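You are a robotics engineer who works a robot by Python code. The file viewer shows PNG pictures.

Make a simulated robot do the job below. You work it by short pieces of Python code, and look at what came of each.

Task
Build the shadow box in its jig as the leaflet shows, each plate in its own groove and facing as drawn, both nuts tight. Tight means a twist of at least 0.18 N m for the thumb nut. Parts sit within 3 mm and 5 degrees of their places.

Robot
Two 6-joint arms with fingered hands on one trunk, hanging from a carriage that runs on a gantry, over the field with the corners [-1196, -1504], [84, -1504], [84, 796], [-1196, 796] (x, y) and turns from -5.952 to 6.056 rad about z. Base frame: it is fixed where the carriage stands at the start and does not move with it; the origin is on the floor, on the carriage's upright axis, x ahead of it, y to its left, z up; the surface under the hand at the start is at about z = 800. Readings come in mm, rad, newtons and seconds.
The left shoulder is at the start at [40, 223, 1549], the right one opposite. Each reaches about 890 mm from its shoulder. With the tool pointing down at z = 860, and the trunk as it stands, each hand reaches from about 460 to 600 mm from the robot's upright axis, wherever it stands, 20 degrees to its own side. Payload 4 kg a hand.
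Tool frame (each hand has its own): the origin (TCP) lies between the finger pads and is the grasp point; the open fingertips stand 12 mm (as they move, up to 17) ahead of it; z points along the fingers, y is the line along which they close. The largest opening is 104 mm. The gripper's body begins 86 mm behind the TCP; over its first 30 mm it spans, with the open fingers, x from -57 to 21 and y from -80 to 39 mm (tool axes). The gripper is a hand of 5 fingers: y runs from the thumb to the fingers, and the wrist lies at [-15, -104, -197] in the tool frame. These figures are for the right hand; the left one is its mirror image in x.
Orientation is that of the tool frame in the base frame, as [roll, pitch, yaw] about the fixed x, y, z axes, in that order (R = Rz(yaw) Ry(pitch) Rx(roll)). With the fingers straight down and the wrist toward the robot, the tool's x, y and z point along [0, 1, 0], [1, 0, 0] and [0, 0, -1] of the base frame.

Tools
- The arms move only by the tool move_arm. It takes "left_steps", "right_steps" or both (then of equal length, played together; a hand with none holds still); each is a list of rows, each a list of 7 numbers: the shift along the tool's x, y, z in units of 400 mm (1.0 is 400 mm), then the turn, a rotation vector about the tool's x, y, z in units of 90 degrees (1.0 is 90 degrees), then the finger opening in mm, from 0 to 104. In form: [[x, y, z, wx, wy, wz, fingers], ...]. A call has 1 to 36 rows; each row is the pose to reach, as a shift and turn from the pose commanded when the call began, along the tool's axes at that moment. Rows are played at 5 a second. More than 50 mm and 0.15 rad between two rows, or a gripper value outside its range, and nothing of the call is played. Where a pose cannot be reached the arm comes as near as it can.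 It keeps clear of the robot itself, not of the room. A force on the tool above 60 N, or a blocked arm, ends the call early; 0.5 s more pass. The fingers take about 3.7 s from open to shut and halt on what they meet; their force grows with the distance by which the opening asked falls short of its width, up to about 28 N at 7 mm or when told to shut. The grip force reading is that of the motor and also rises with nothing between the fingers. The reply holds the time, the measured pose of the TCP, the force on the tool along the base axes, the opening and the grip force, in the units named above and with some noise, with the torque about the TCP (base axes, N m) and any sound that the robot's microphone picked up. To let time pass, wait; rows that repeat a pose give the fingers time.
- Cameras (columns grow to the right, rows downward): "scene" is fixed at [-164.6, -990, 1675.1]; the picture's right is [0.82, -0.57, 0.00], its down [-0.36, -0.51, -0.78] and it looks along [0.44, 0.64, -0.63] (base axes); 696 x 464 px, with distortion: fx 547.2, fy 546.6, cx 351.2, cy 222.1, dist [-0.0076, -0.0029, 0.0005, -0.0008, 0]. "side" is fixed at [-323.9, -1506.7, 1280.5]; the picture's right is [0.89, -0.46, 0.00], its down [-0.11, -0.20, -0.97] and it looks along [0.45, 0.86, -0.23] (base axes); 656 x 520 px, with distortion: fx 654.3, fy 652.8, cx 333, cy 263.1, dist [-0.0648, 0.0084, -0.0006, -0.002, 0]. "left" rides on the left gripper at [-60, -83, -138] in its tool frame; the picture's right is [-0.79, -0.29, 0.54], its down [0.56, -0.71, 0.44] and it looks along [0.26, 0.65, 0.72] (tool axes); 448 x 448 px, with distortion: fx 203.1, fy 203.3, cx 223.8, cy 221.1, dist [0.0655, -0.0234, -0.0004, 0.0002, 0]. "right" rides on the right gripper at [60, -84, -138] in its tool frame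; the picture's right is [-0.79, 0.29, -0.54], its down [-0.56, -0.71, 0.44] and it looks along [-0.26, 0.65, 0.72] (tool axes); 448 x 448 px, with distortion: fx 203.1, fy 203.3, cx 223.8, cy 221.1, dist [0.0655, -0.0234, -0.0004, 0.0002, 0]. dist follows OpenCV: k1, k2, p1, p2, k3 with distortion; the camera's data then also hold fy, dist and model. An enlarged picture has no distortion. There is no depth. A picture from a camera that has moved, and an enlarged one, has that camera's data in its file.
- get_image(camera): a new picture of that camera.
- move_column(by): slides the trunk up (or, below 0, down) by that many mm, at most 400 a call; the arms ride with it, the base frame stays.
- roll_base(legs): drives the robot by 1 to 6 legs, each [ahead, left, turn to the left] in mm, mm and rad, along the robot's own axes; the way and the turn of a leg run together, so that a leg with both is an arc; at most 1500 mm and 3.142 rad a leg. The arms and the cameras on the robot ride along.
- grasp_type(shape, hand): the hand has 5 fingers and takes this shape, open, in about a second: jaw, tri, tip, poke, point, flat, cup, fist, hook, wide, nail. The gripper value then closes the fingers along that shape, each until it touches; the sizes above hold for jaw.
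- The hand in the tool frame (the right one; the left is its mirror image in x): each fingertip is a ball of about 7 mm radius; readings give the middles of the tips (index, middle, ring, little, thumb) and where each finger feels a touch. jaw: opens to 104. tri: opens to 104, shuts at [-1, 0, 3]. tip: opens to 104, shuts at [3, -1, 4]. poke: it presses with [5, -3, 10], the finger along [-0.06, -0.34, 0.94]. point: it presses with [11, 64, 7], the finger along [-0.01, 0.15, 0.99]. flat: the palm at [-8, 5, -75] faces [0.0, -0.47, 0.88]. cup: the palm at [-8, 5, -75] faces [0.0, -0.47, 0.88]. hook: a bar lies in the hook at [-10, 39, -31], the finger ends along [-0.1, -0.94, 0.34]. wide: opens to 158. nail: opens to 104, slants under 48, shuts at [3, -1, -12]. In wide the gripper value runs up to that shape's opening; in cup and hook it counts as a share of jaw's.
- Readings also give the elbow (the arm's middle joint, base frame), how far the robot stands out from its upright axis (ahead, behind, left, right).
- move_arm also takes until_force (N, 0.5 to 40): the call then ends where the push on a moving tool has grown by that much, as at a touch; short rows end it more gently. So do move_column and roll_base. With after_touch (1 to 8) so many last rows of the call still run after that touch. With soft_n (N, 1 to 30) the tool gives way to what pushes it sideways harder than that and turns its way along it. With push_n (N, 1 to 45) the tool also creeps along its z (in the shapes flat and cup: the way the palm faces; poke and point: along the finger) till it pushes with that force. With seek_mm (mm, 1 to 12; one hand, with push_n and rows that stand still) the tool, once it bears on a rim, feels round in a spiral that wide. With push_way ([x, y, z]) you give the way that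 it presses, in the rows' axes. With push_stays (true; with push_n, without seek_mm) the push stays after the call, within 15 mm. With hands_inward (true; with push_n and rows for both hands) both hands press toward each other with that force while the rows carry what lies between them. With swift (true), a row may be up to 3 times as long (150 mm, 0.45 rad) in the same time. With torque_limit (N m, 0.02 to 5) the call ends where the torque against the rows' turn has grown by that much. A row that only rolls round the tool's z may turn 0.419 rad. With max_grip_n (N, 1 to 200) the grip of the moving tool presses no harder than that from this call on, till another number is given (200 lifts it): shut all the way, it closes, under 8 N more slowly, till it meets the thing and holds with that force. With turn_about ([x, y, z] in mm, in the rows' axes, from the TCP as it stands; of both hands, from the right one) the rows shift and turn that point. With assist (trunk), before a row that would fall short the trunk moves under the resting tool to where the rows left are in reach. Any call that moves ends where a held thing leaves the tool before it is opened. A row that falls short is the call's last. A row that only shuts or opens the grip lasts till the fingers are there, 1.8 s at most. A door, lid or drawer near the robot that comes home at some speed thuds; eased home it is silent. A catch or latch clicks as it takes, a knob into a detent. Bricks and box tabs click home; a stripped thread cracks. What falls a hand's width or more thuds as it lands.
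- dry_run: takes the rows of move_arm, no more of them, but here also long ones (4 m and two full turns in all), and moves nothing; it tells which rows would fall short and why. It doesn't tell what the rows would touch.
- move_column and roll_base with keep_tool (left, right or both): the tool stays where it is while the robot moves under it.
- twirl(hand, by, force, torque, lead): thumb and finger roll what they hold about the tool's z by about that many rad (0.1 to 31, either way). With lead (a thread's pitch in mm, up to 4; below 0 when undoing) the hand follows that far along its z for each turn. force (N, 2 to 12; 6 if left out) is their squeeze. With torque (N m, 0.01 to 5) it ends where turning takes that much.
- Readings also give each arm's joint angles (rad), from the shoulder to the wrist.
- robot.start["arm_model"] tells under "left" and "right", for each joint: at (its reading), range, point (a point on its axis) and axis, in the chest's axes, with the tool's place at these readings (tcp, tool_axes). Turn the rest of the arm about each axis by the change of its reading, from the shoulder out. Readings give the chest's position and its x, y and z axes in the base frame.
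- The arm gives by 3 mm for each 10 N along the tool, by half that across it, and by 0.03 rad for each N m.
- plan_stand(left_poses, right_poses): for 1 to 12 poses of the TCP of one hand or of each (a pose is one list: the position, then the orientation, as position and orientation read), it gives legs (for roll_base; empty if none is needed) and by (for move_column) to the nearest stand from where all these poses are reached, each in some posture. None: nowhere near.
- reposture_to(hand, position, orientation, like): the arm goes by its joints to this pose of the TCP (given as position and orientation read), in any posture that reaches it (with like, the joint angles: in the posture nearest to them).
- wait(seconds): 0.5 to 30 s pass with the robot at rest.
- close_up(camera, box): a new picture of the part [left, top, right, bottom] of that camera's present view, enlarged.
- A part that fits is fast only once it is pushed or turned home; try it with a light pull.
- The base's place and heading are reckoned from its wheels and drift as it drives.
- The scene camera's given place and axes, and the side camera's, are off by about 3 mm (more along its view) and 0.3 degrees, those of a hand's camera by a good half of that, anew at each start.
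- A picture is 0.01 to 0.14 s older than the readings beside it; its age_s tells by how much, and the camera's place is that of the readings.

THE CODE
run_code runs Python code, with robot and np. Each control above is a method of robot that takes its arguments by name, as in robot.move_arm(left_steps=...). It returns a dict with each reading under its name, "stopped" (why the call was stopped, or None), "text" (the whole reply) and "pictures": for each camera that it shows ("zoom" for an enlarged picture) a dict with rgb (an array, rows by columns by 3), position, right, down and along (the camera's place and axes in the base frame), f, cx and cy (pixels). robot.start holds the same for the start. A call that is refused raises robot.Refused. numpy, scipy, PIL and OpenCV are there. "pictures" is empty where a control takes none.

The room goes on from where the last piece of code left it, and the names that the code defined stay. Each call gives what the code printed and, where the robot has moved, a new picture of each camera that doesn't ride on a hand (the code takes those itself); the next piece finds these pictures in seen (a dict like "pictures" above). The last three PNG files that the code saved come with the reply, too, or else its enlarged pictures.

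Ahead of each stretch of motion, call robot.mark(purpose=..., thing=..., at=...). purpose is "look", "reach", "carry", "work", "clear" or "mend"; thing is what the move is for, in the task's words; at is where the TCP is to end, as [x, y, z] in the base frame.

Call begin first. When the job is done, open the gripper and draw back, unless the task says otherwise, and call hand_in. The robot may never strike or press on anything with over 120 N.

Request:
begin()

```text
The code runs in /workdir/runs/start0.
clock: 0.0
left_position: [591.8, 425.8, 1078.1]
left_orientation: [3.14, 0.001, 1.571]
left_force: [-0.3, 1.3, -0.8]
left_moment: [-0.01, 0.05, 0.03]
left_width: 103.8
left_grip_force: 0.1
left_shape: jaw
left_fingertips: [[-10.8, 57.2, 2.6], [9.7, 59.1, 2.9], [31.3, 59.1, -0.2], [54.9, 54.7, -18.1], [0.6, -58.4, 2.1]]
left_joint angles: [0.37, 0.356, 0.0, 1.344, 0.389, -1.082, -0.089]
left_elbow: [183.9, 344.0, 1262.1]
right_position: [317.6, -482.1, 1060.2]
right_orientation: [3.141, 0.0, 1.57]
right_force: [0.3, -0.2, -0.4]
right_moment: [0.0, 0.07, 0.04]
right_width: 103.6
right_grip_force: 0.0
right_shape: jaw
right_fingertips: [[11.7, 57.3, 2.8], [-9.9, 59.4, 4.6], [-31.0, 58.7, 0.5], [-54.6, 54.1, -17.3], [-0.3, -59.2, 2.3]]
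right_joint angles: [-0.857, 1.133, 0.0, 1.929, 0.162, -0.389, 0.981]
right_elbow: [-49.6, -532.4, 1429.3]
trunk travel left (down, up): [-722.0, 78.0]
robot x, y, heading: [-0.4, 1.8, 0.001]
stands out: [668.0, 124.0, 487.0, 610.0]
chest position: [-0.7, 0.2, 1549.0]
chest axes: [[1.0, 0.0, 0.0], [0.0, 1.0, 0.0], [0.0, 0.0, 1.0]]
at 0 s; pictures: scene, side
```

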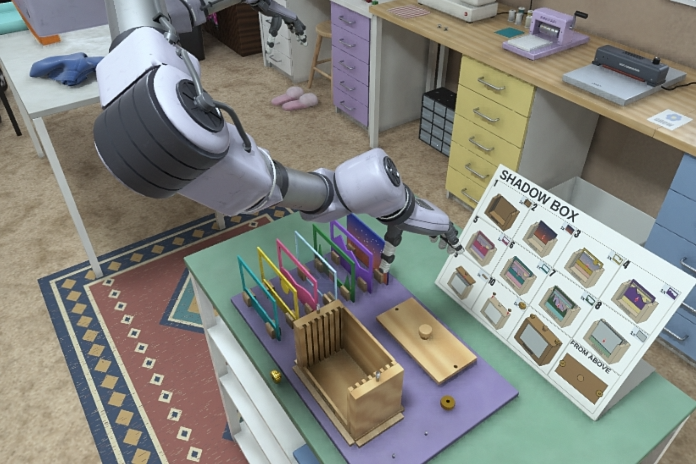

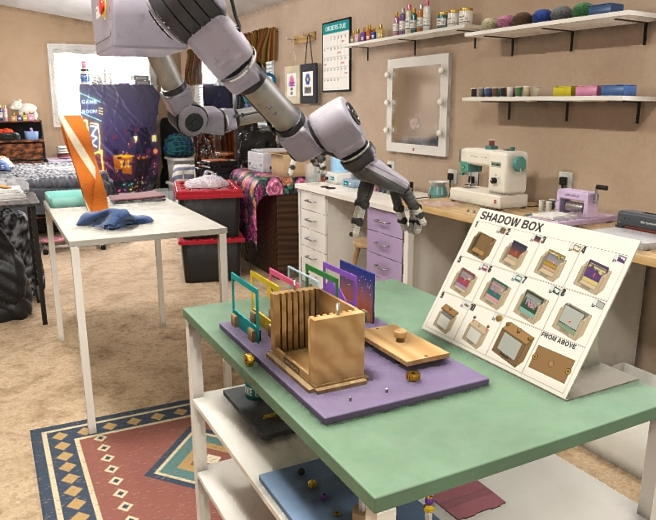

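```python
from PIL import Image
import cv2, os
print(robot.start.keys())
def save(p,name):
    Image.fromarray(np.asarray(p['rgb']).astype(np.uint8)).save(name)
def cu(cam,box,name):
    r=robot.close_up(camera=cam,box=box)
    p=r['pictures']['zoom']
    save(p,name)
    return p
p=cu('scene',[430,150,696,430],'a.png')
print({k:(v if k!='rgb' else np.asarray(v).shape) for k,v in p.items()})
p=cu('side',[415,195,650,410],'b.png')
p=cu('scene',[220,200,520,464],'c.png')
```

```text
dict_keys(['stopped', 'text', 'clock', 'left_position', 'left_orientation', 'left_force', 'left_moment', 'left_width', 'left_grip_force', 'left_shape', 'left_fingertips', 'left_joint angles', 'left_elbow', 'right_position', 'right_orientation', 'right_force', 'right_moment', 'right_width', 'right_grip_force', 'right_shape', 'right_fingertips', 'right_joint angles', 'right_elbow', 'trunk travel left (down, up)', 'robot x, y, heading', 'stands out', 'chest position', 'chest axes', 'pictures', 'arm_model'])
{'position': array([-164.6, -990. , 1675.1]), 'right': array([ 0.8217, -0.57  ,  0.    ]), 'down': array([-0.3567, -0.5142, -0.78  ]), 'along': array([ 0.4446,  0.6409, -0.6257]), 'f': 892.7, 'cx': 92.3, 'cy': 118.4, 'age_s': 0.084, 'rgb': (460, 696, 3)}
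at 0 s; pictures: a.png, b.png, c.png
```

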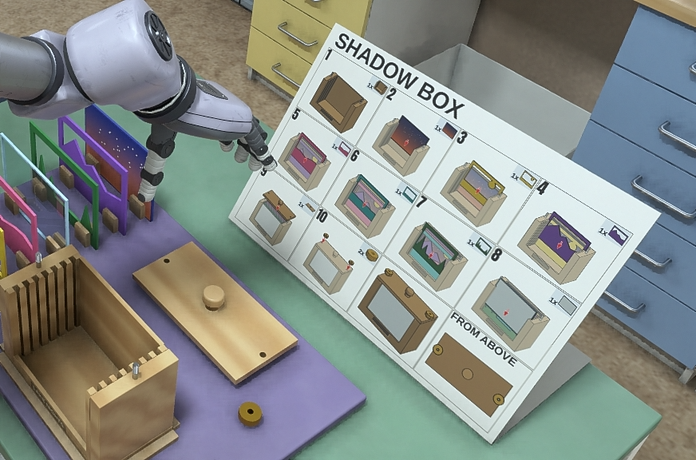

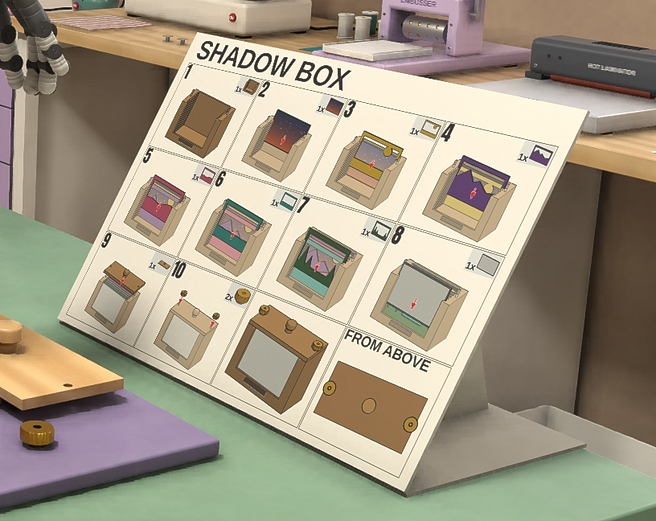

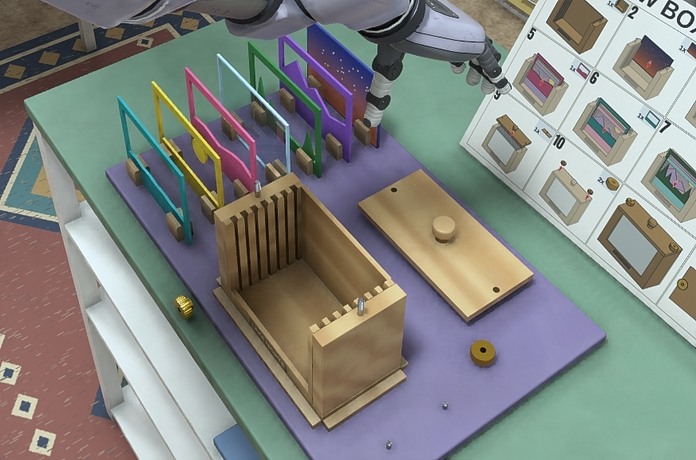

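```python
p=cu('side',[460,222,570,310],'a.png')
p=cu('side',[530,230,640,318],'b.png')
p=cu('side',[440,255,550,343],'c.png')
```

```text
at 0 s; pictures: a.png, b.png, c.png
```

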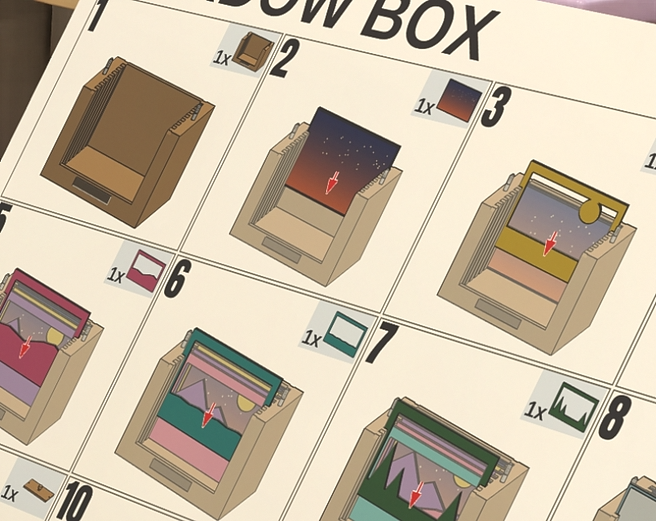

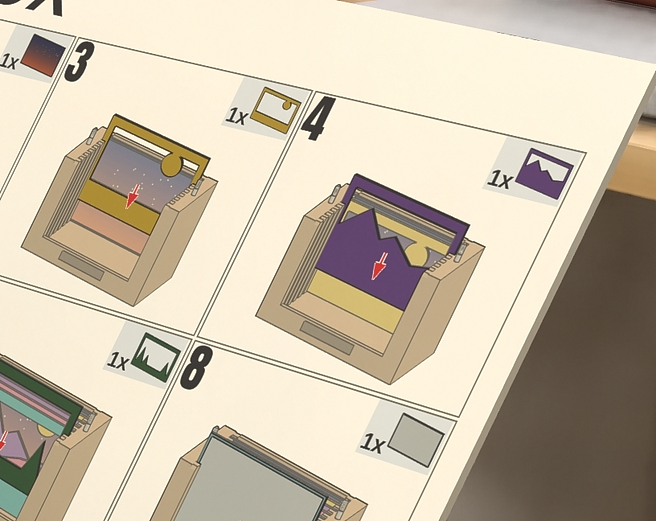

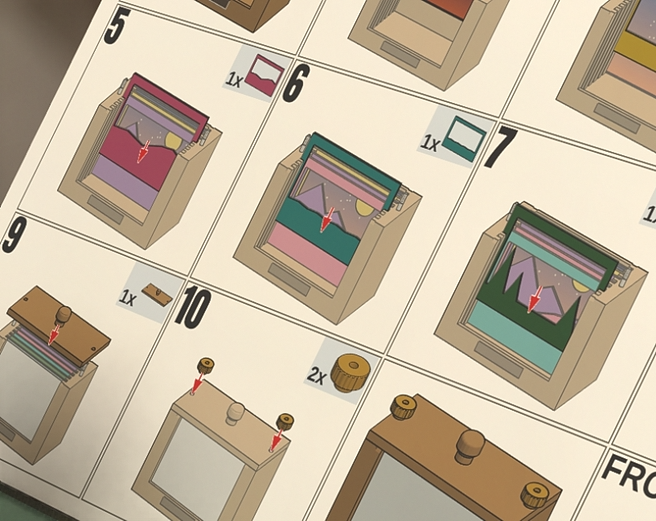

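```python
p=cu('side',[500,275,610,363],'a.png')
p=cu('side',[220,250,390,385],'b.png')
p=cu('scene',[225,205,405,345],'c.png')
```

```text
at 0 s; pictures: a.png, b.png, c.png
```

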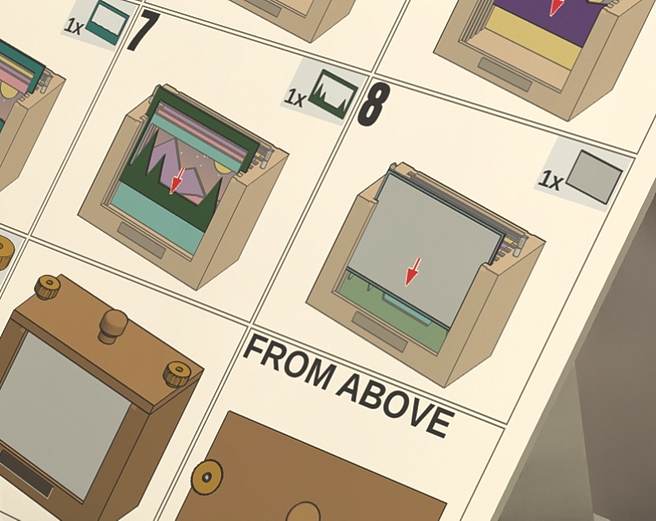

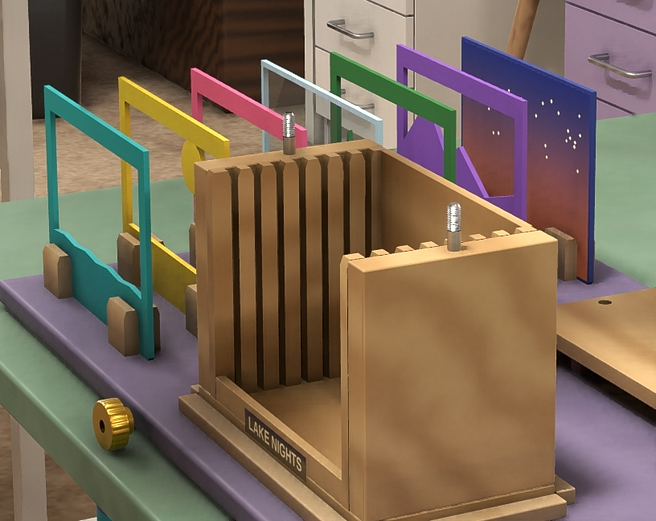

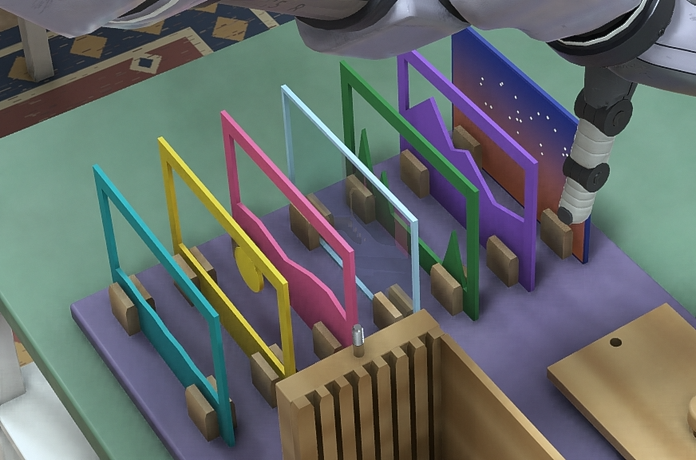

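```python
def gi(cam,name=None):
    r=robot.get_image(camera=cam)
    p=r['pictures'][cam]
    if name: save(p,name)
    return p
R0=gi('right','a.png'); L0=gi('left','b.png')
print({k:(v if k!='rgb' else np.asarray(v).shape) for k,v in R0.items()})
S0=gi('scene'); D0=gi('side')
print({k:(v if k!='rgb' else np.asarray(v).shape) for k,v in S0.items()})
print({k:(v if k!='rgb' else np.asarray(v).shape) for k,v in D0.items()})
print(robot.start['arm_model'])
p=cu('right',[0,0,448,448],'c.png')
print({k:(v if k!='rgb' else np.asarray(v).shape) for k,v in p.items()})
```

```text
{'position': array([ 235.3, -421.6, 1197.8]), 'right': array([ 0.2888, -0.7895,  0.5415]), 'down': array([-0.7059, -0.5577, -0.4367]), 'along': array([ 0.6468, -0.2562, -0.7184]), 'f': 203.1, 'cx': 223.8, 'cy': 221.1, 'fy': 203.3, 'dist': array([ 0.0655, -0.0234, -0.0004,  0.0002,  0.    ]), 'model': 'radial', 'age_s': 0.038, 'rgb': (448, 448, 3)}
{'position': array([-164.6, -990. , 1675.1]), 'right': array([ 0.8217, -0.57  ,  0.    ]), 'down': array([-0.3567, -0.5142, -0.78  ]), 'along': array([ 0.4446,  0.6409, -0.6257]), 'f': 547.2, 'cx': 351.2, 'cy': 222.1, 'fy': 546.6, 'dist': array([-0.0076, -0.0029,  0.0005, -0.0008,  0.    ]), 'model': 'radial', 'age_s': 0.084, 'rgb': (464, 696, 3)}
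{'position': array([ -323.9, -1506.7,  1280.5]), 'right': array([ 0.8866, -0.4625,  0.    ]), 'down': array([-0.1063, -0.2039, -0.9732]), 'along': array([ 0.4501,  0.8629, -0.23  ]), 'f': 654.3, 'cx': 333.0, 'cy': 263.1, 'fy': 652.8, 'dist': array([-0.0648,  0.0084, -0.0006, -0.002 ,  0.    ]), 'model': 'radial', 'age_s': 0.1, 'rgb': (520, 656, 3)}
{'left': {'at': [0.36949, 0.3557, 0.0, 1.34338, 0.38903, -1.08228, -0.08901], 'range': [[-1.15192, 2.96706], [-0.40143, 2.56563], [0.0, 0.0], [0.03491, 2.51327], [-2.86234, 2.86234], [-2.00713, 2.00713], [-3.00197, 3.00197]], 'point': [[40.0, 152.4, 0.0], [40.0, 223.0, 0.0], [74.9, 258.9, -90.2], [184.7, 342.8, -289.9], [285.7, 360.9, -302.8], [488.1, 439.7, -273.7], [521.2, 439.7, -317.6]], 'axis': [[0.0, -1.0, 0.0], [0.9325, 0.0, 0.3611], [0.0, 0.0, 0.0], [0.1257, -0.9374, -0.3248], [-0.9848, -0.0785, -0.1546], [0.071, -0.996, 0.0535], [-0.6019, 0.0, 0.7986]], 'slides': [False, False, False, False, False, False, False], 'tcp': [592.5, 424.7, -470.9], 'tool_axes': [[0.0, 1.0, 0.0], [1.0, 0.0, 0.0001], [0.0001, 0.0, -1.0]]}, 'right': {'at': [-0.85765, 1.13272, 0.0, 1.92772, 0.16214, -0.38973, 0.98157], 'range': [[-1.15192, 2.96706], [-0.40143, 2.56563], [0.0, 0.0], [0.03491, 2.51327], [-2.86234, 2.86234], [-2.00713, 2.00713], [-3.00197, 3.00197]], 'point': [[40.0, -152.3, 0.0], [40.0, -223.0, 0.0], [6.9, -316.5, -28.6], [-50.6, -534.6, -118.4], [18.9, -529.0, -194.7], [212.8, -497.3, -291.9], [245.8, -497.3, -335.8]], 'axis': [[0.0, -1.0, 0.0], [-0.6542, 0.0, 0.7563], [0.0, 0.0, 0.0], [0.6849, -0.4241, 0.5924], [0.7251, 0.3165, -0.6117], [0.6643, -0.5556, 0.5], [0.6017, 0.0007, -0.7987]], 'slides': [False, False, False, False, False, False, False], 'tcp': [317.2, -482.2, -489.1], 'tool_axes': [[-0.0005, 1.0, 0.0004], [1.0, 0.0005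, -0.0001], [-0.0001, 0.0004, -1.0]]}}
{'position': array([ 235.3, -421.6, 1197.8]), 'right': array([ 0.2888, -0.7895,  0.5415]), 'down': array([-0.7059, -0.5577, -0.4367]), 'along': array([ 0.6468, -0.2562, -0.7184]), 'f': 207.9, 'cx': 223.9, 'cy': 220.2, 'age_s': 0.038, 'rgb': (448, 448, 3)}
at 0 s; pictures: a.png, b.png, c.png
```

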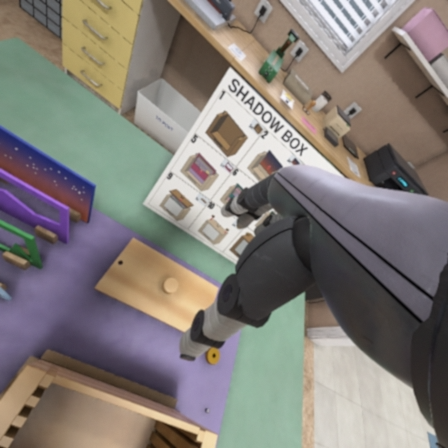

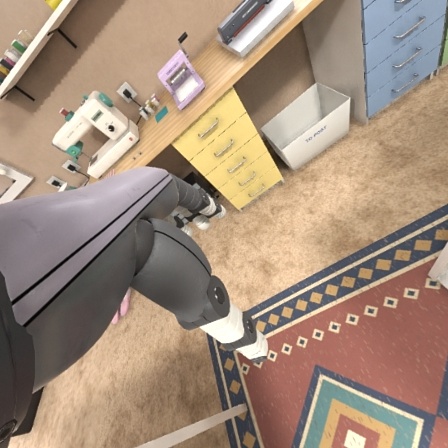

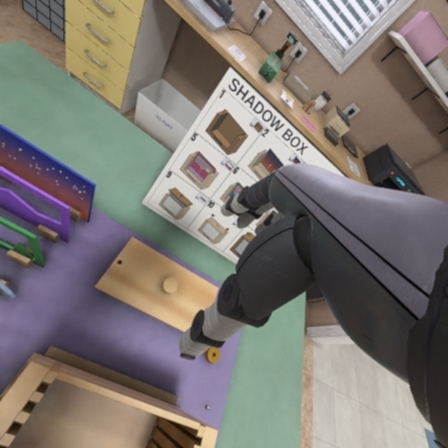

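```python
from scipy.spatial.transform import Rotation as Rot
from scipy.optimize import least_squares
from PIL import ImageDraw
np.set_printoptions(precision=2,suppress=True,linewidth=160)
def camR(p):
    M=np.array([p['right'],p['down'],p['along']],float)
    u,s,vt=np.linalg.svd(M); return u@vt
def Kof(p):
    return np.array([[p['f'],0,p['cx']],[0,p.get('fy',p['f']),p['cy']],[0,0,1]],float), np.array(p.get('dist',np.zeros(5)),float)
def ray(p,uv):
    K,d=Kof(p)
    n=cv2.undistortPoints(np.array([[uv]],float),K,d)[0,0]
    v=camR(p).T@np.array([n[0],n[1],1.0]); return np.array(p['position'],float), v/np.linalg.norm(v)
def proj(p,X):
    X=np.atleast_2d(np.array(X,float))
    K,d=Kof(p)
    c=(X-np.array(p['position'],float))@camR(p).T
    uv,_=cv2.projectPoints(c,np.zeros(3),np.zeros(3),K,d)
    return uv[:,0,:]
def tri(*obs):
    A=np.zeros((3,3));b=np.zeros(3);rs=[]
    for p,uv in obs:
        o,v=ray(p,uv);M=np.eye(3)-np.outer(v,v);A+=M;b+=M@o;rs.append((o,M))
    X=np.linalg.solve(A,b)
    return X,[round(float(np.linalg.norm(M@(X-o))),2) for o,M in rs]
def onz(p,uv,z):
    o,v=ray(p,uv); return o+v*(z-o[2])/v[2]
Zs1=cu('scene',[270,285,386,362],'a.png')
Zs2=cu('scene',[320,350,436,427],'b.png')
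Zd1=cu('side',[262,272,372,359],'c.png')
```

```text
at 0 s; pictures: a.png, b.png, c.png
```

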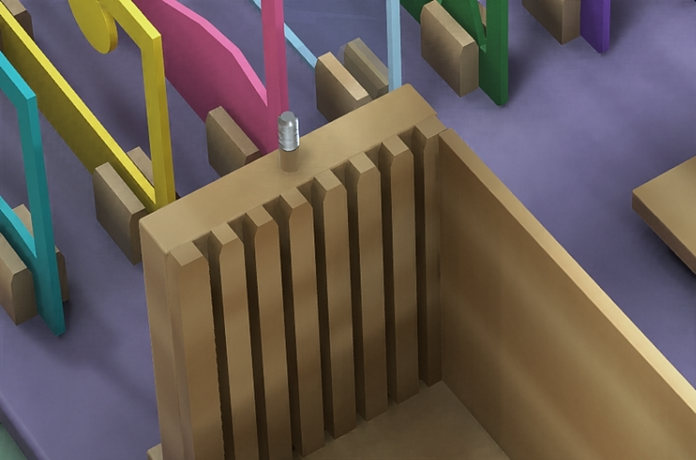

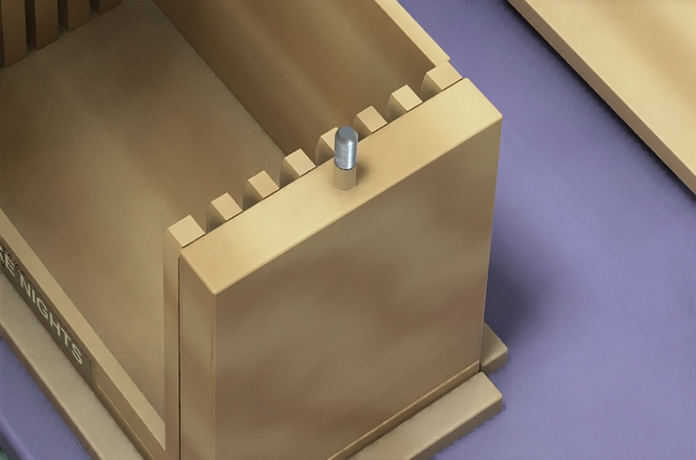

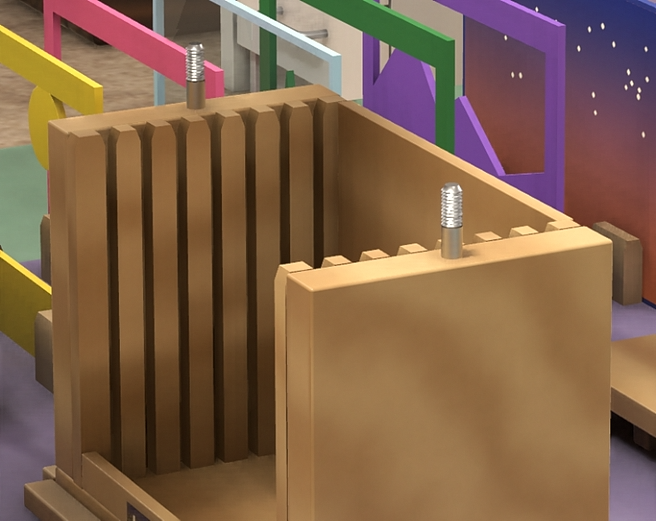

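```python
obs={
'far front outer top':[(Zs1,(140,220)),(Zd1,(48,122))],
'far back outer top':[(Zs1,(409,84)),(Zd1,(320,84))],
'far stud top':[(Zs1,(288,116)),(Zd1,(195,45))],
'far stud base':[(Zs1,(290,166)),(Zd1,(196,107))],
'near front outer top':[(Zs2,(215,293)),(Zd1,(312,291))],
'near back outer top':[(Zs2,(502,118)),(Zd1,(612,241))],
'near stud top':[(Zs2,(347,132)),(Zd1,(452,185))],
'near stud base':[(Zs2,(345,184)),(Zd1,(452,256))],
}
for k,v in obs.items(): print(k,*tri(*v))
Zs3=cu('scene',[228,235,344,312],'a.png')
Zs4=cu('scene',[285,210,401,287],'b.png')
Zd2=cu('side',[222,255,332,342],'c.png')
```

```text
far front outer top [ 112.81 -415.13  947.94] [0.73, 0.73]
far back outer top [ 206.84 -415.31  948.28] [1.0, 1.0]
far stud top [ 160.31 -421.69  968.49] [0.78, 0.78]
far stud base [ 159.57 -422.94  948.62] [0.99, 0.99]
near front outer top [ 114.14 -601.05  947.08] [0.44, 0.44]
near back outer top [ 207.7  -601.54  947.61] [0.56, 0.56]
near stud top [ 161.31 -593.07  968.3 ] [0.41, 0.41]
near stud base [ 160.47 -594.51  948.23] [0.52, 0.52]
at 0 s; pictures: a.png, b.png, c.png
```

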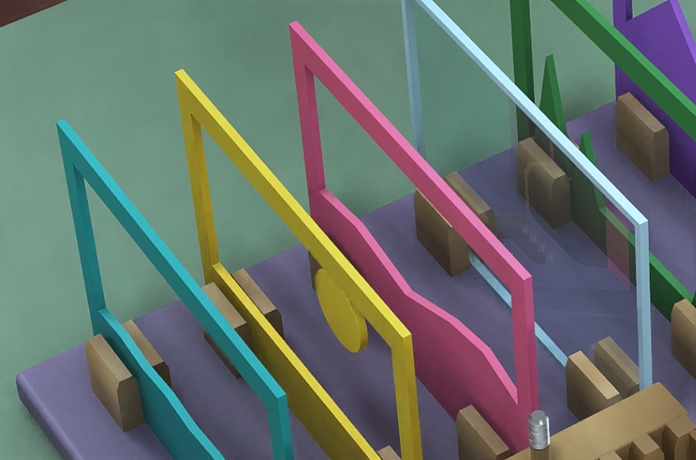

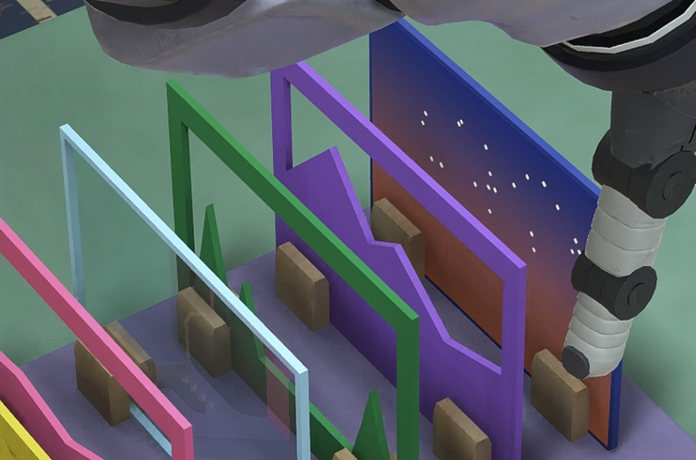

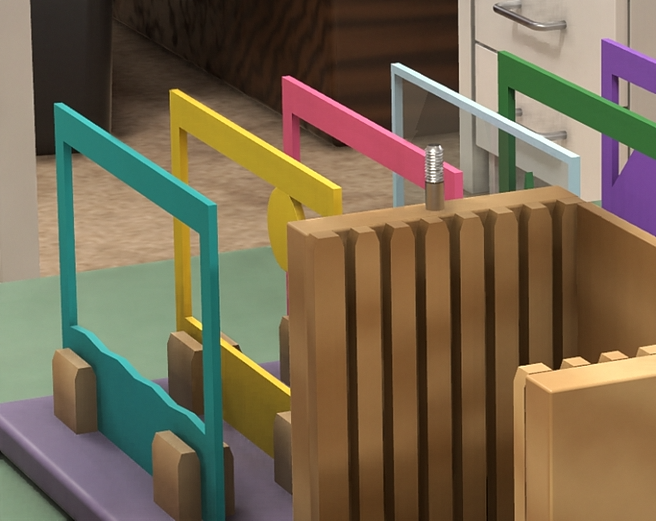

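```python
Zd3=cu('side',[285,250,395,337],'a.png')
Zs5=cu('scene',[240,340,336,404],'b.png')
Zd4=cu('side',[215,320,305,391],'c.png')
obs={
'teal far':[(Zs3,(61,121)),(Zd2,(58,103))],
'teal near':[(Zs3,(282,397)),(Zd2,(213,206))],
'yel far':[(Zs3,(179,71)),(Zd2,(173,90))],
'yel near':[(Zs3,(408,336)),(Zd2,(337,188))],
'pink far':[(Zs3,(293,23)),(Zd2,(286,76))],
'pink near':[(Zs3,(528,277)),(Zd2,(458,171))],
'clear far':[(Zs4,(64,126)),(Zd2,(395,64))],
'clear near':[(Zs4,(304,373)),(Zd2,(575,156))],
'green far':[(Zs4,(171,82)),(Zd2,(502,52))],
'purple far':[(Zs4,(274,39)),(Zd2,(605,40))],
}
for k,v in obs.items(): print(k,*tri(*v))
```

```text
teal far [ 113.85 -192.28  936.96] [1.16, 1.16]
teal near [ 114.89 -344.38  935.79] [1.05, 1.05]
yel far [ 158.28 -191.6   936.55] [1.13, 1.13]
yel near [ 159.22 -344.4   936.3 ] [0.83, 0.83]
pink far [ 202.57 -191.92  936.87] [1.33, 1.33]
pink near [ 203.74 -343.86  936.46] [0.9, 0.9]
clear far [ 247.09 -191.56  936.42] [1.22, 1.22]
clear near [ 247.41 -344.88  936.56] [0.95, 0.95]
green far [ 291.55 -191.78  936.21] [1.29, 1.29]
purple far [ 335.77 -191.79  936.13] [1.21, 1.21]
at 0 s; pictures: a.png, b.png, c.png
```

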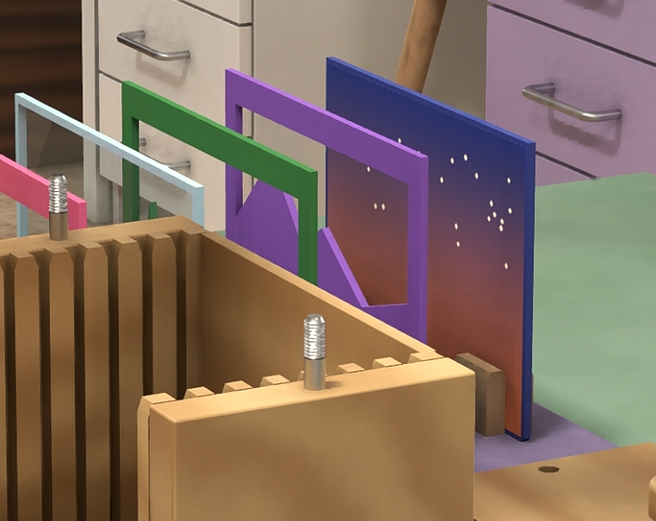

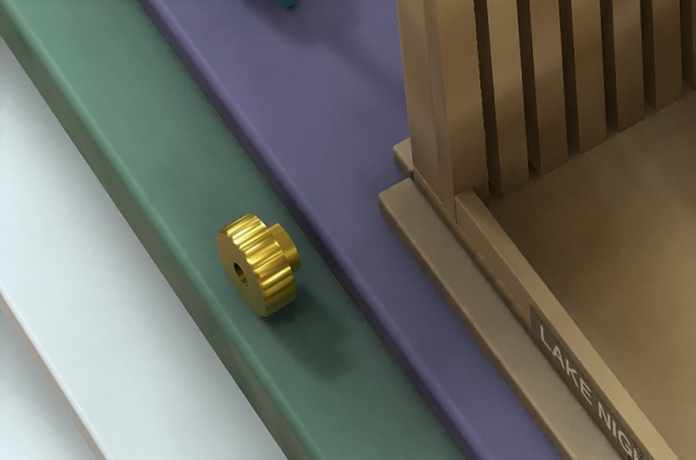

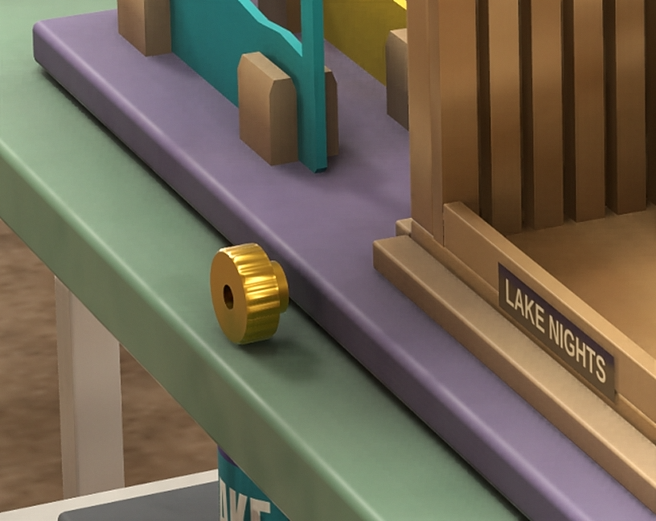

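```python
print('nut hole',*tri((Zs5,(240,272)),(Zd4,(229,297))))
print('mat corner',*tri((Zs3,(17,374)),(Zd4,(35,22))))
print('jig corner',*tri((Zs5,(379,194)),(Zd4,(374,242))))
print('teal bottom near',*tri((Zs1,(60,335)),(Zd4,(321,171))))
print('green near',*tri((Zs4,(415,318)),(Zd3,(314,172))))
print('purple near',*tri((Zs4,(522,265)),(Zd3,(423,155))))
print('sky bottom near',*tri((Zs4,(612,449)),(Zd3,(526,440))))
Zs6=cu('scene',[400,375,496,439],'a.png')
Zd5=cu('side',[340,335,440,414],'b.png')
Zs7=cu('scene',[370,290,510,383],'c.png')
```

```text
nut hole [  63.8  -409.23  819.23] [0.93, 0.93]
mat corner [  85.23 -182.52  823.19] [1.13, 1.13]
jig corner [ 101.8  -415.78  829.78] [0.78, 0.78]
teal bottom near [ 114.15 -344.88  823.93] [1.1, 1.1]
green near [ 292.83 -343.22  935.55] [1.17, 1.17]
purple near [ 336.76 -343.14  936.44] [1.03, 1.03]
sky bottom near [ 380.92 -343.31  823.49] [1.12, 1.12]
at 0 s; pictures: a.png, b.png, c.png
```

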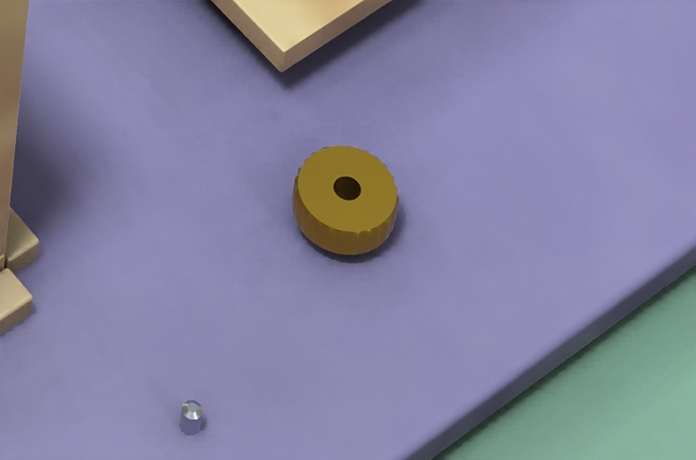

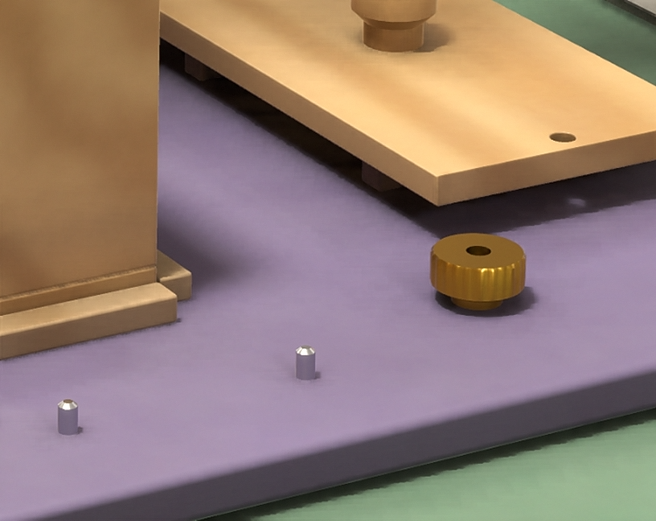

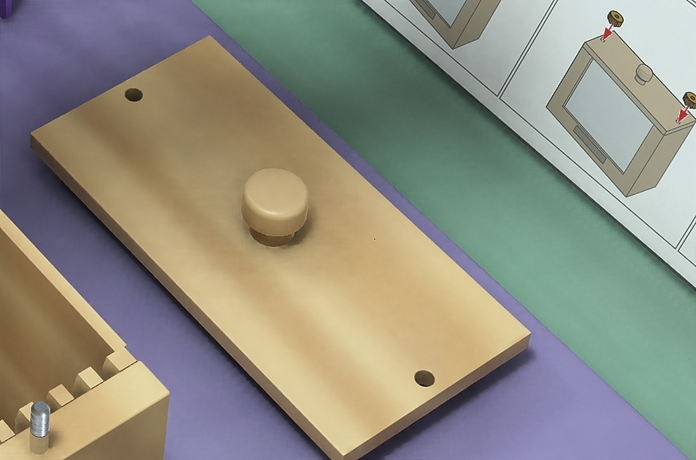

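```python
Zd6=cu('side',[355,305,460,388],'a.png')
print('nut2 top hole',*tri((Zs6,(347,188)),(Zd5,(478,251))))
print('pin top',*tri((Zs6,(191,406)),(Zd5,(305,347))))
print('pin base',*tri((Zs6,(190,426)),(Zd5,(305,376))))
print('lid near hole',*tri((Zs7,(425,378)),(Zd5,(562,137))))
print('lid near front corner',*tri((Zs6,(283,51)),(Zd5,(438,177))))
def rect(cam,box,quad,size,name=None):
    p=robot.close_up(camera=cam,box=box)['pictures']['zoom']
    return p
# leaflet plane
Zl_s=robot.close_up(camera='scene',box=[430,150,696,430])['pictures']['zoom']
Zl_d=robot.close_up(camera='side',box=[415,195,650,410])['pictures']['zoom']
LC=[tri((Zl_s,a),(Zl_d,b)) for a,b in [((334,23),(194,33)),((660,213),(587,109)),((492,443),(404,491)),((229,217),(57,317))]]
for c in LC: print(*c)
LC=np.array([c[0] for c in LC])
def leaf(u0,u1,v0,v1,cam='side',W=900):
    P=lambda u,v:(LC[0]*(1-u)+LC[1]*u)*(1-v)+(LC[3]*(1-u)+LC[2]*u)*v
    X=np.array([P(u0,v0),P(u1,v0),P(u1,v1),P(u0,v1)])
    uv=proj(D0 if cam=='side' else S0,X)
    box=[int(uv[:,0].min()-1),int(uv[:,1].min()-1),int(uv[:,0].max()+2),int(uv[:,1].max()+2)]
    p=robot.close_up(camera=cam,box=box)['pictures']['zoom']
    uv=proj(p,X)
    H=int(W*np.linalg.norm(X[3]-X[0])/np.linalg.norm(X[1]-X[0]))
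    M=cv2.getPerspectiveTransform(uv.astype(np.float32),np.array([[0,0],[W,0],[W,H],[0,H]],np.float32))
    return cv2.warpPerspective(np.asarray(p['rgb']).astype(np.uint8),M,(W,H),flags=cv2.INTER_CUBIC)
a=[leaf(i*.25,(i+1)*.25,.1,.42,W=500) for i in (1,2,3)]
h=min(x.shape[0] for x in a)
Image.fromarray(np.hstack([x[:h] for x in a])).save('b.png')
a=[leaf(i*.25,(i+1)*.25,.4,.72,W=500) for i in (0,1,2)]
h=min(x.shape[0] for x in a)
Image.fromarray(np.hstack([x[:h] for x in a])).save('c.png')
```

```text
nut2 top hole [ 286.47 -636.21  835.12] [0.22, 0.22]
pin top [ 220.08 -656.    829.34] [0.31, 0.31]
pin base [ 219.92 -656.69  821.72] [0.22, 0.22]
lid near hole [ 343.64 -593.57  842.07] [0.22, 0.22]
lid near front corner [ 296.79 -601.03  841.47] [0.55, 0.55]
[ 627.55 -382.64 1066.64] [0.87, 0.87]
[ 633.41 -798.01 1067.2 ] [0.43, 0.43]
[ 483.7  -800.7   810.57] [0.79, 0.79]
[ 478.48 -388.76  813.44] [0.35, 0.35]
at 0 s; pictures: a.png, b.png, c.png
```

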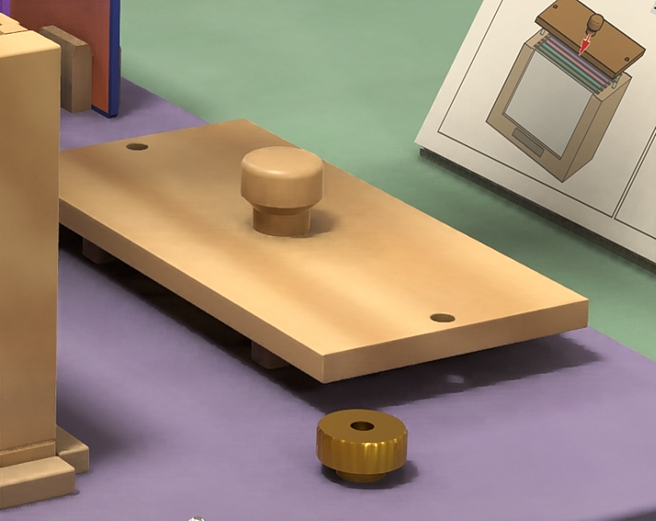

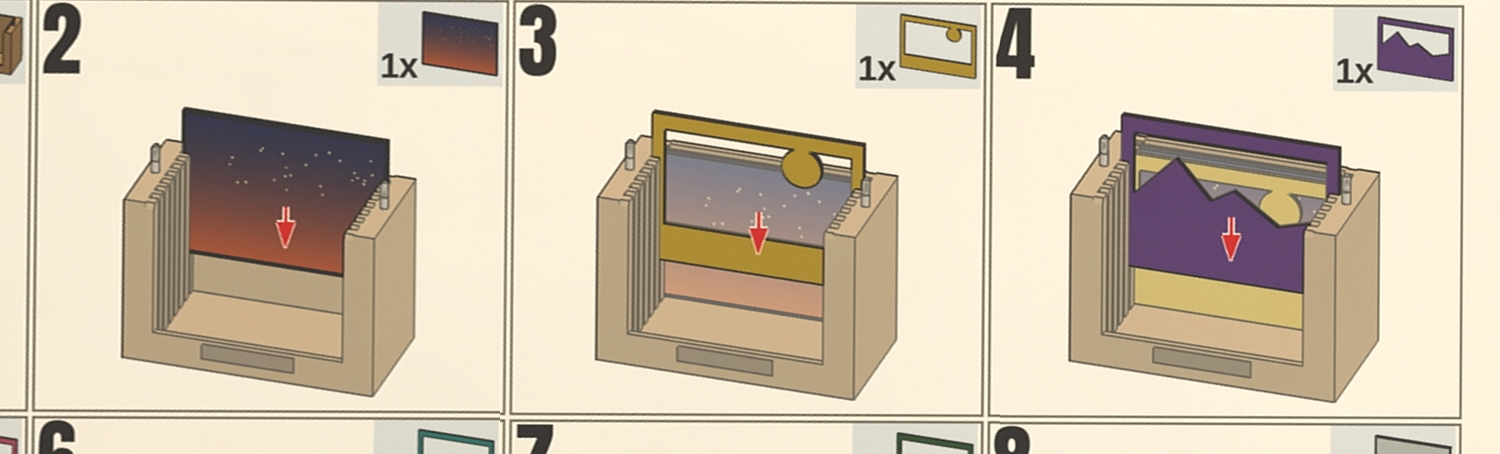

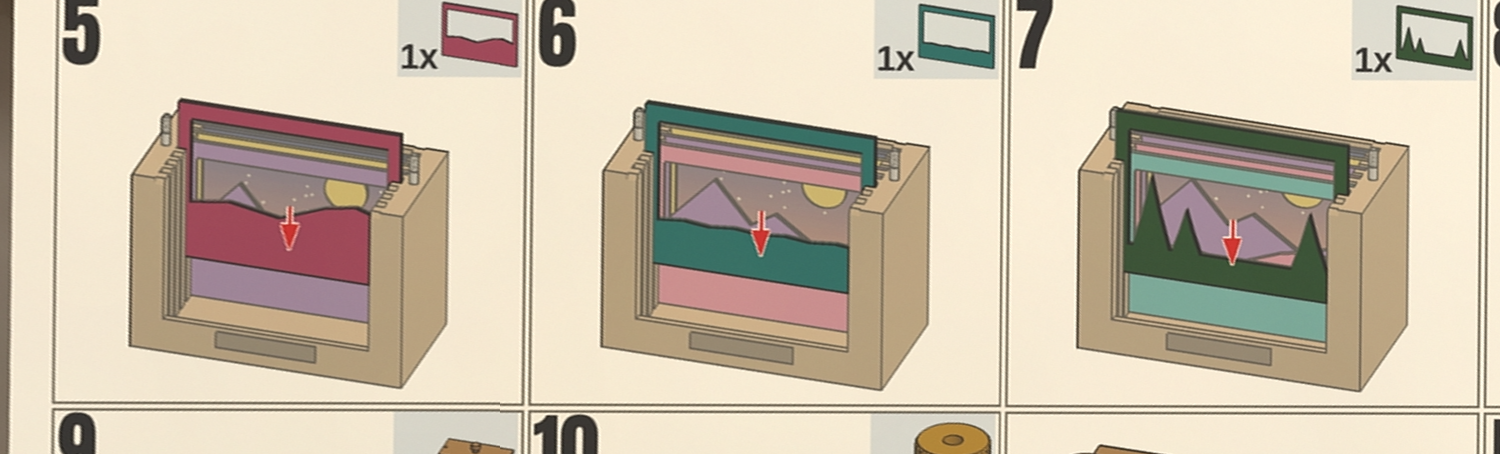

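```python
def planeview(cam,X,W,H,ref=None):
    ref=ref or (D0 if cam=='side' else S0)
    uv=proj(ref,X)
    box=[int(uv[:,0].min()-1),int(uv[:,1].min()-1),int(uv[:,0].max()+2),int(uv[:,1].max()+2)]
    p=robot.close_up(camera=cam,box=box)['pictures']['zoom']
    uv=proj(p,X)
    M=cv2.getPerspectiveTransform(uv.astype(np.float32),np.array([[0,0],[W,0],[W,H],[0,H]],np.float32))
    return cv2.warpPerspective(np.asarray(p['rgb']).astype(np.uint8),M,(W,H),flags=cv2.INTER_CUBIC)
PX={'teal':114.4,'yellow':158.8,'pink':203.2,'clear':247.5,'green':292.1,'purple':336.3,'sky':380.7}
ims=[]
for k,x in PX.items():
    X=np.array([[x-2,-185,942],[x-1,-351,942],[x-1,-351,818],[x-2,-185,818]])
    ims.append(planeview('scene',X,415,310))
ims.append(np.zeros_like(ims[0]))
Image.fromarray(np.vstack([np.hstack(ims[:4]),np.hstack(ims[4:])])).save('a.png')
a=[leaf(u0,u0+.075,v0,v0+.085,W=400) for u0,v0 in [(.185,.395),(.425,.395),(.665,.395)]]
h=min(x.shape[0] for x in a)
Image.fromarray(np.hstack([x[:h] for x in a])).save('b.png')
Image.fromarray(leaf(0,1,.68,1,W=1500)).save('c.png')
```

```text
at 0 s; pictures: a.png, b.png, c.png
```

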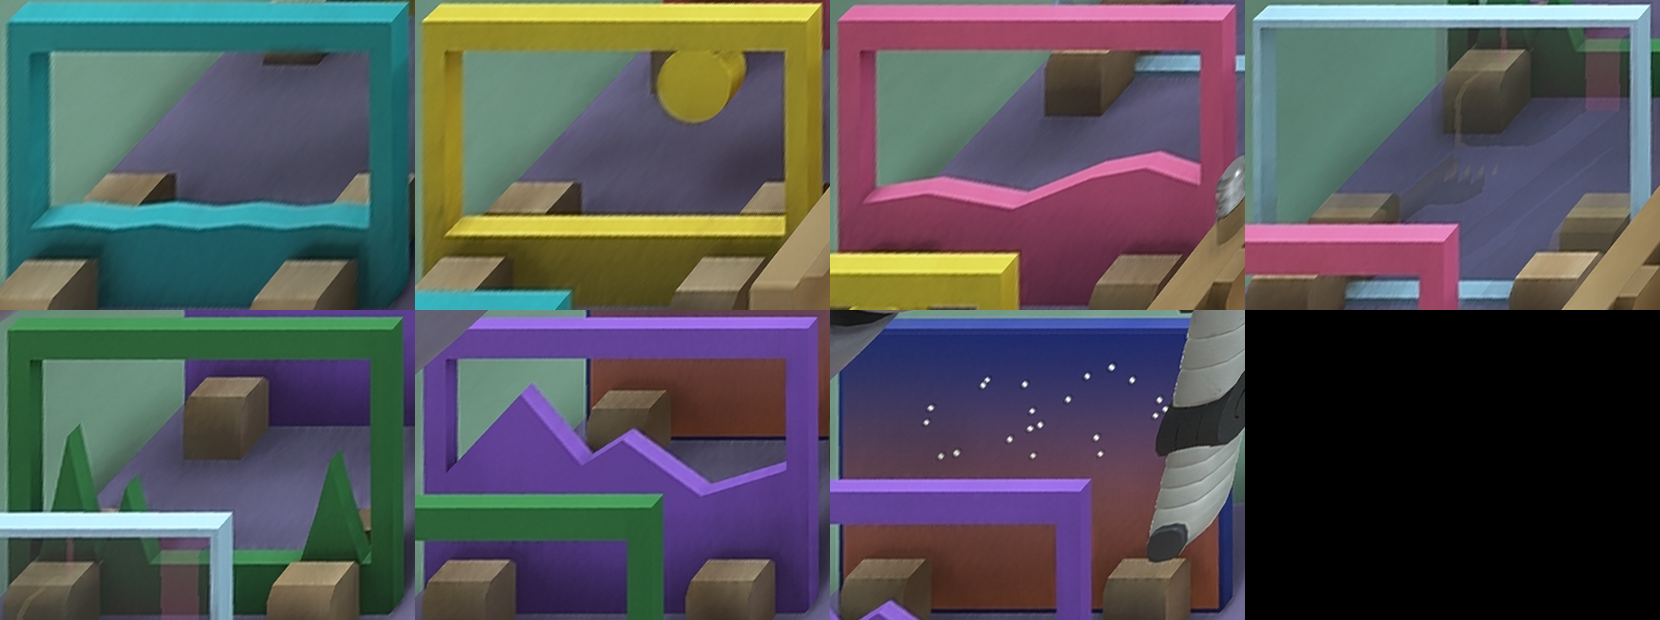

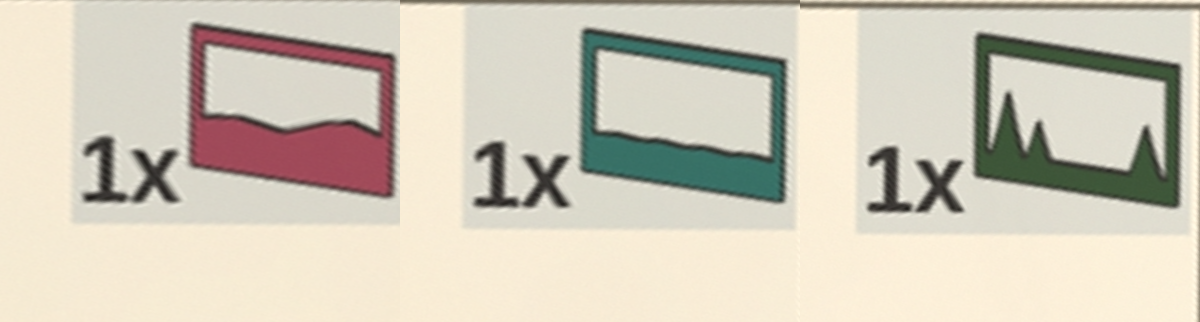

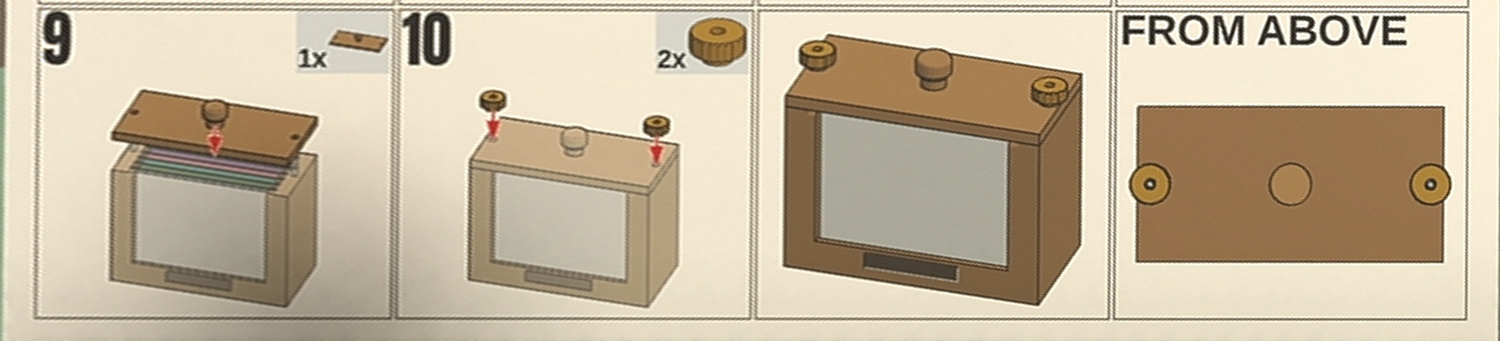

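```python
AM=robot.start['arm_model']
def fk(q,hand='right',full=False):
    m=AM[hand]; T=np.eye(4); pts=[]
    for i in range(7):
        ax=np.array(m['axis'][i],float);pt=np.array(m['point'][i],float)
        pts.append(T[:3,:3]@pt+T[:3,3])
        if np.linalg.norm(ax)<.5: continue
        R=Rot.from_rotvec(ax/np.linalg.norm(ax)*(q[i]-m['at'][i])).as_matrix()
        A=np.eye(4);A[:3,:3]=R;A[:3,3]=pt-R@pt;T=T@A
    p=T[:3,:3]@np.array(m['tcp'])+T[:3,3]; R=T[:3,:3]@np.array(m['tool_axes']).T
    return (p,R,np.array(pts)) if full else (p,R)
IDX=[0,1,3,4,5,6]
def ik(p,R,q0,hand='right'):
    rg=np.array(AM[hand]['range'])[IDX]
    def f(x):
        q=np.zeros(7);q[IDX]=x;pp,RR=fk(q,hand)
        return np.r_[pp-p,200*Rot.from_matrix(RR@R.T).as_rotvec()]
    x0=np.clip(np.array(q0)[IDX],rg[:,0]+1e-3,rg[:,1]-1e-3)
    s=least_squares(f,x0,bounds=(rg[:,0],rg[:,1]),max_nfev=60)
    q=np.zeros(7);q[IDX]=s.x
    return q,np.linalg.norm(s.fun),np.min(np.minimum(s.x-rg[:,0],rg[:,1]-s.x))
RD=np.array([[0,1,0],[1,0,0],[0,0,-1.]])
q0=np.array(robot.start['right_joint angles'])
T=[(381,-268,930),(381,-268,1085),(114,-268,930),(114,-268,1085),(195,-508,1085),(195,-508,955),(125,-508,1085),(125,-508,955),(343,-508,855),(286,-636,830),(160,-594,970),(160,-422,970)]
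for st in [(-300,-100,1549),(-300,-100,1480),(-300,-150,1450),(-250,-100,1480),(-350,-150,1450),(-300,-200,1480),(-200,0,1480)]:
    out=[]
    for t in T:
        q,e,m=ik(np.array(t)-np.array(st),RD,[0,.5,0,1.6,0,-.8,.3]); out.append((round(e),round(m,2)))
    print(st,[(int(a),float(b)) for a,b in out])
im=leaf(.31,.45,.46,.64,W=900); Image.fromarray(im).save('a.png')
x=PX['teal'];X=np.array([[x-2,-185,942],[x-1,-351,942],[x-1,-351,818],[x-2,-185,818]])
Image.fromarray(planeview('scene',X,830,620)).save('b.png')
```

```text
(-300, -100, 1549) [(25, 0.06), (0, 0.21), (0, 0.13), (8, 0.0), (0, 0.74), (0, 0.72), (0, 0.53), (0, 0.78), (64, 0.22), (84, 0.27), (0, 0.94), (0, 0.54)]
(-300, -100, 1480) [(0, 0.24), (0, 0.19), (0, 0.06), (20, 0.0), (0, 0.58), (0, 0.79), (0, 0.36), (0, 0.71), (22, 0.22), (41, 0.27), (0, 0.9), (0, 0.58)]
(-300, -150, 1450) [(0, 0.15), (0, 0.09), (28, 0.0), (56, 0.0), (0, 0.47), (0, 0.68), (0, 0.24), (0, 0.56), (0, 0.46), (6, 0.27), (0, 0.72), (0, 0.41)]
(-250, -100, 1480) [(0, 0.21), (0, 0.15), (0, 0.01), (29, 0.0), (0, 0.42), (0, 0.76), (0, 0.27), (0, 0.59), (0, 0.6), (14, 0.29), (0, 0.77), (0, 0.55)]
(-350, -150, 1450) [(16, 0.06), (0, 0.13), (16, 0.0), (44, 0.0), (0, 0.53), (0, 0.64), (0, 0.4), (0, 0.7), (30, 0.19), (36, 0.25), (0, 0.89), (0, 0.41)]
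(-300, -200, 1480) [(1, 0.02), (0, 0.01), (50, 0.0), (83, 0.0), (0, 0.5), (0, 0.51), (0, 0.28), (0, 0.54), (4, 0.17), (7, 0.25), (0, 0.74), (0, 0.24)]
(-200, 0, 1480) [(0, 0.4), (0, 0.39), (0, 0.39), (1, 0.0), (20, 0.47), (0, 0.81), (64, 0.35), (0, 0.48), (0, 0.59), (36, 0.32), (0, 0.64), (0, 0.54)]
at 0 s; pictures: a.png, b.png
```

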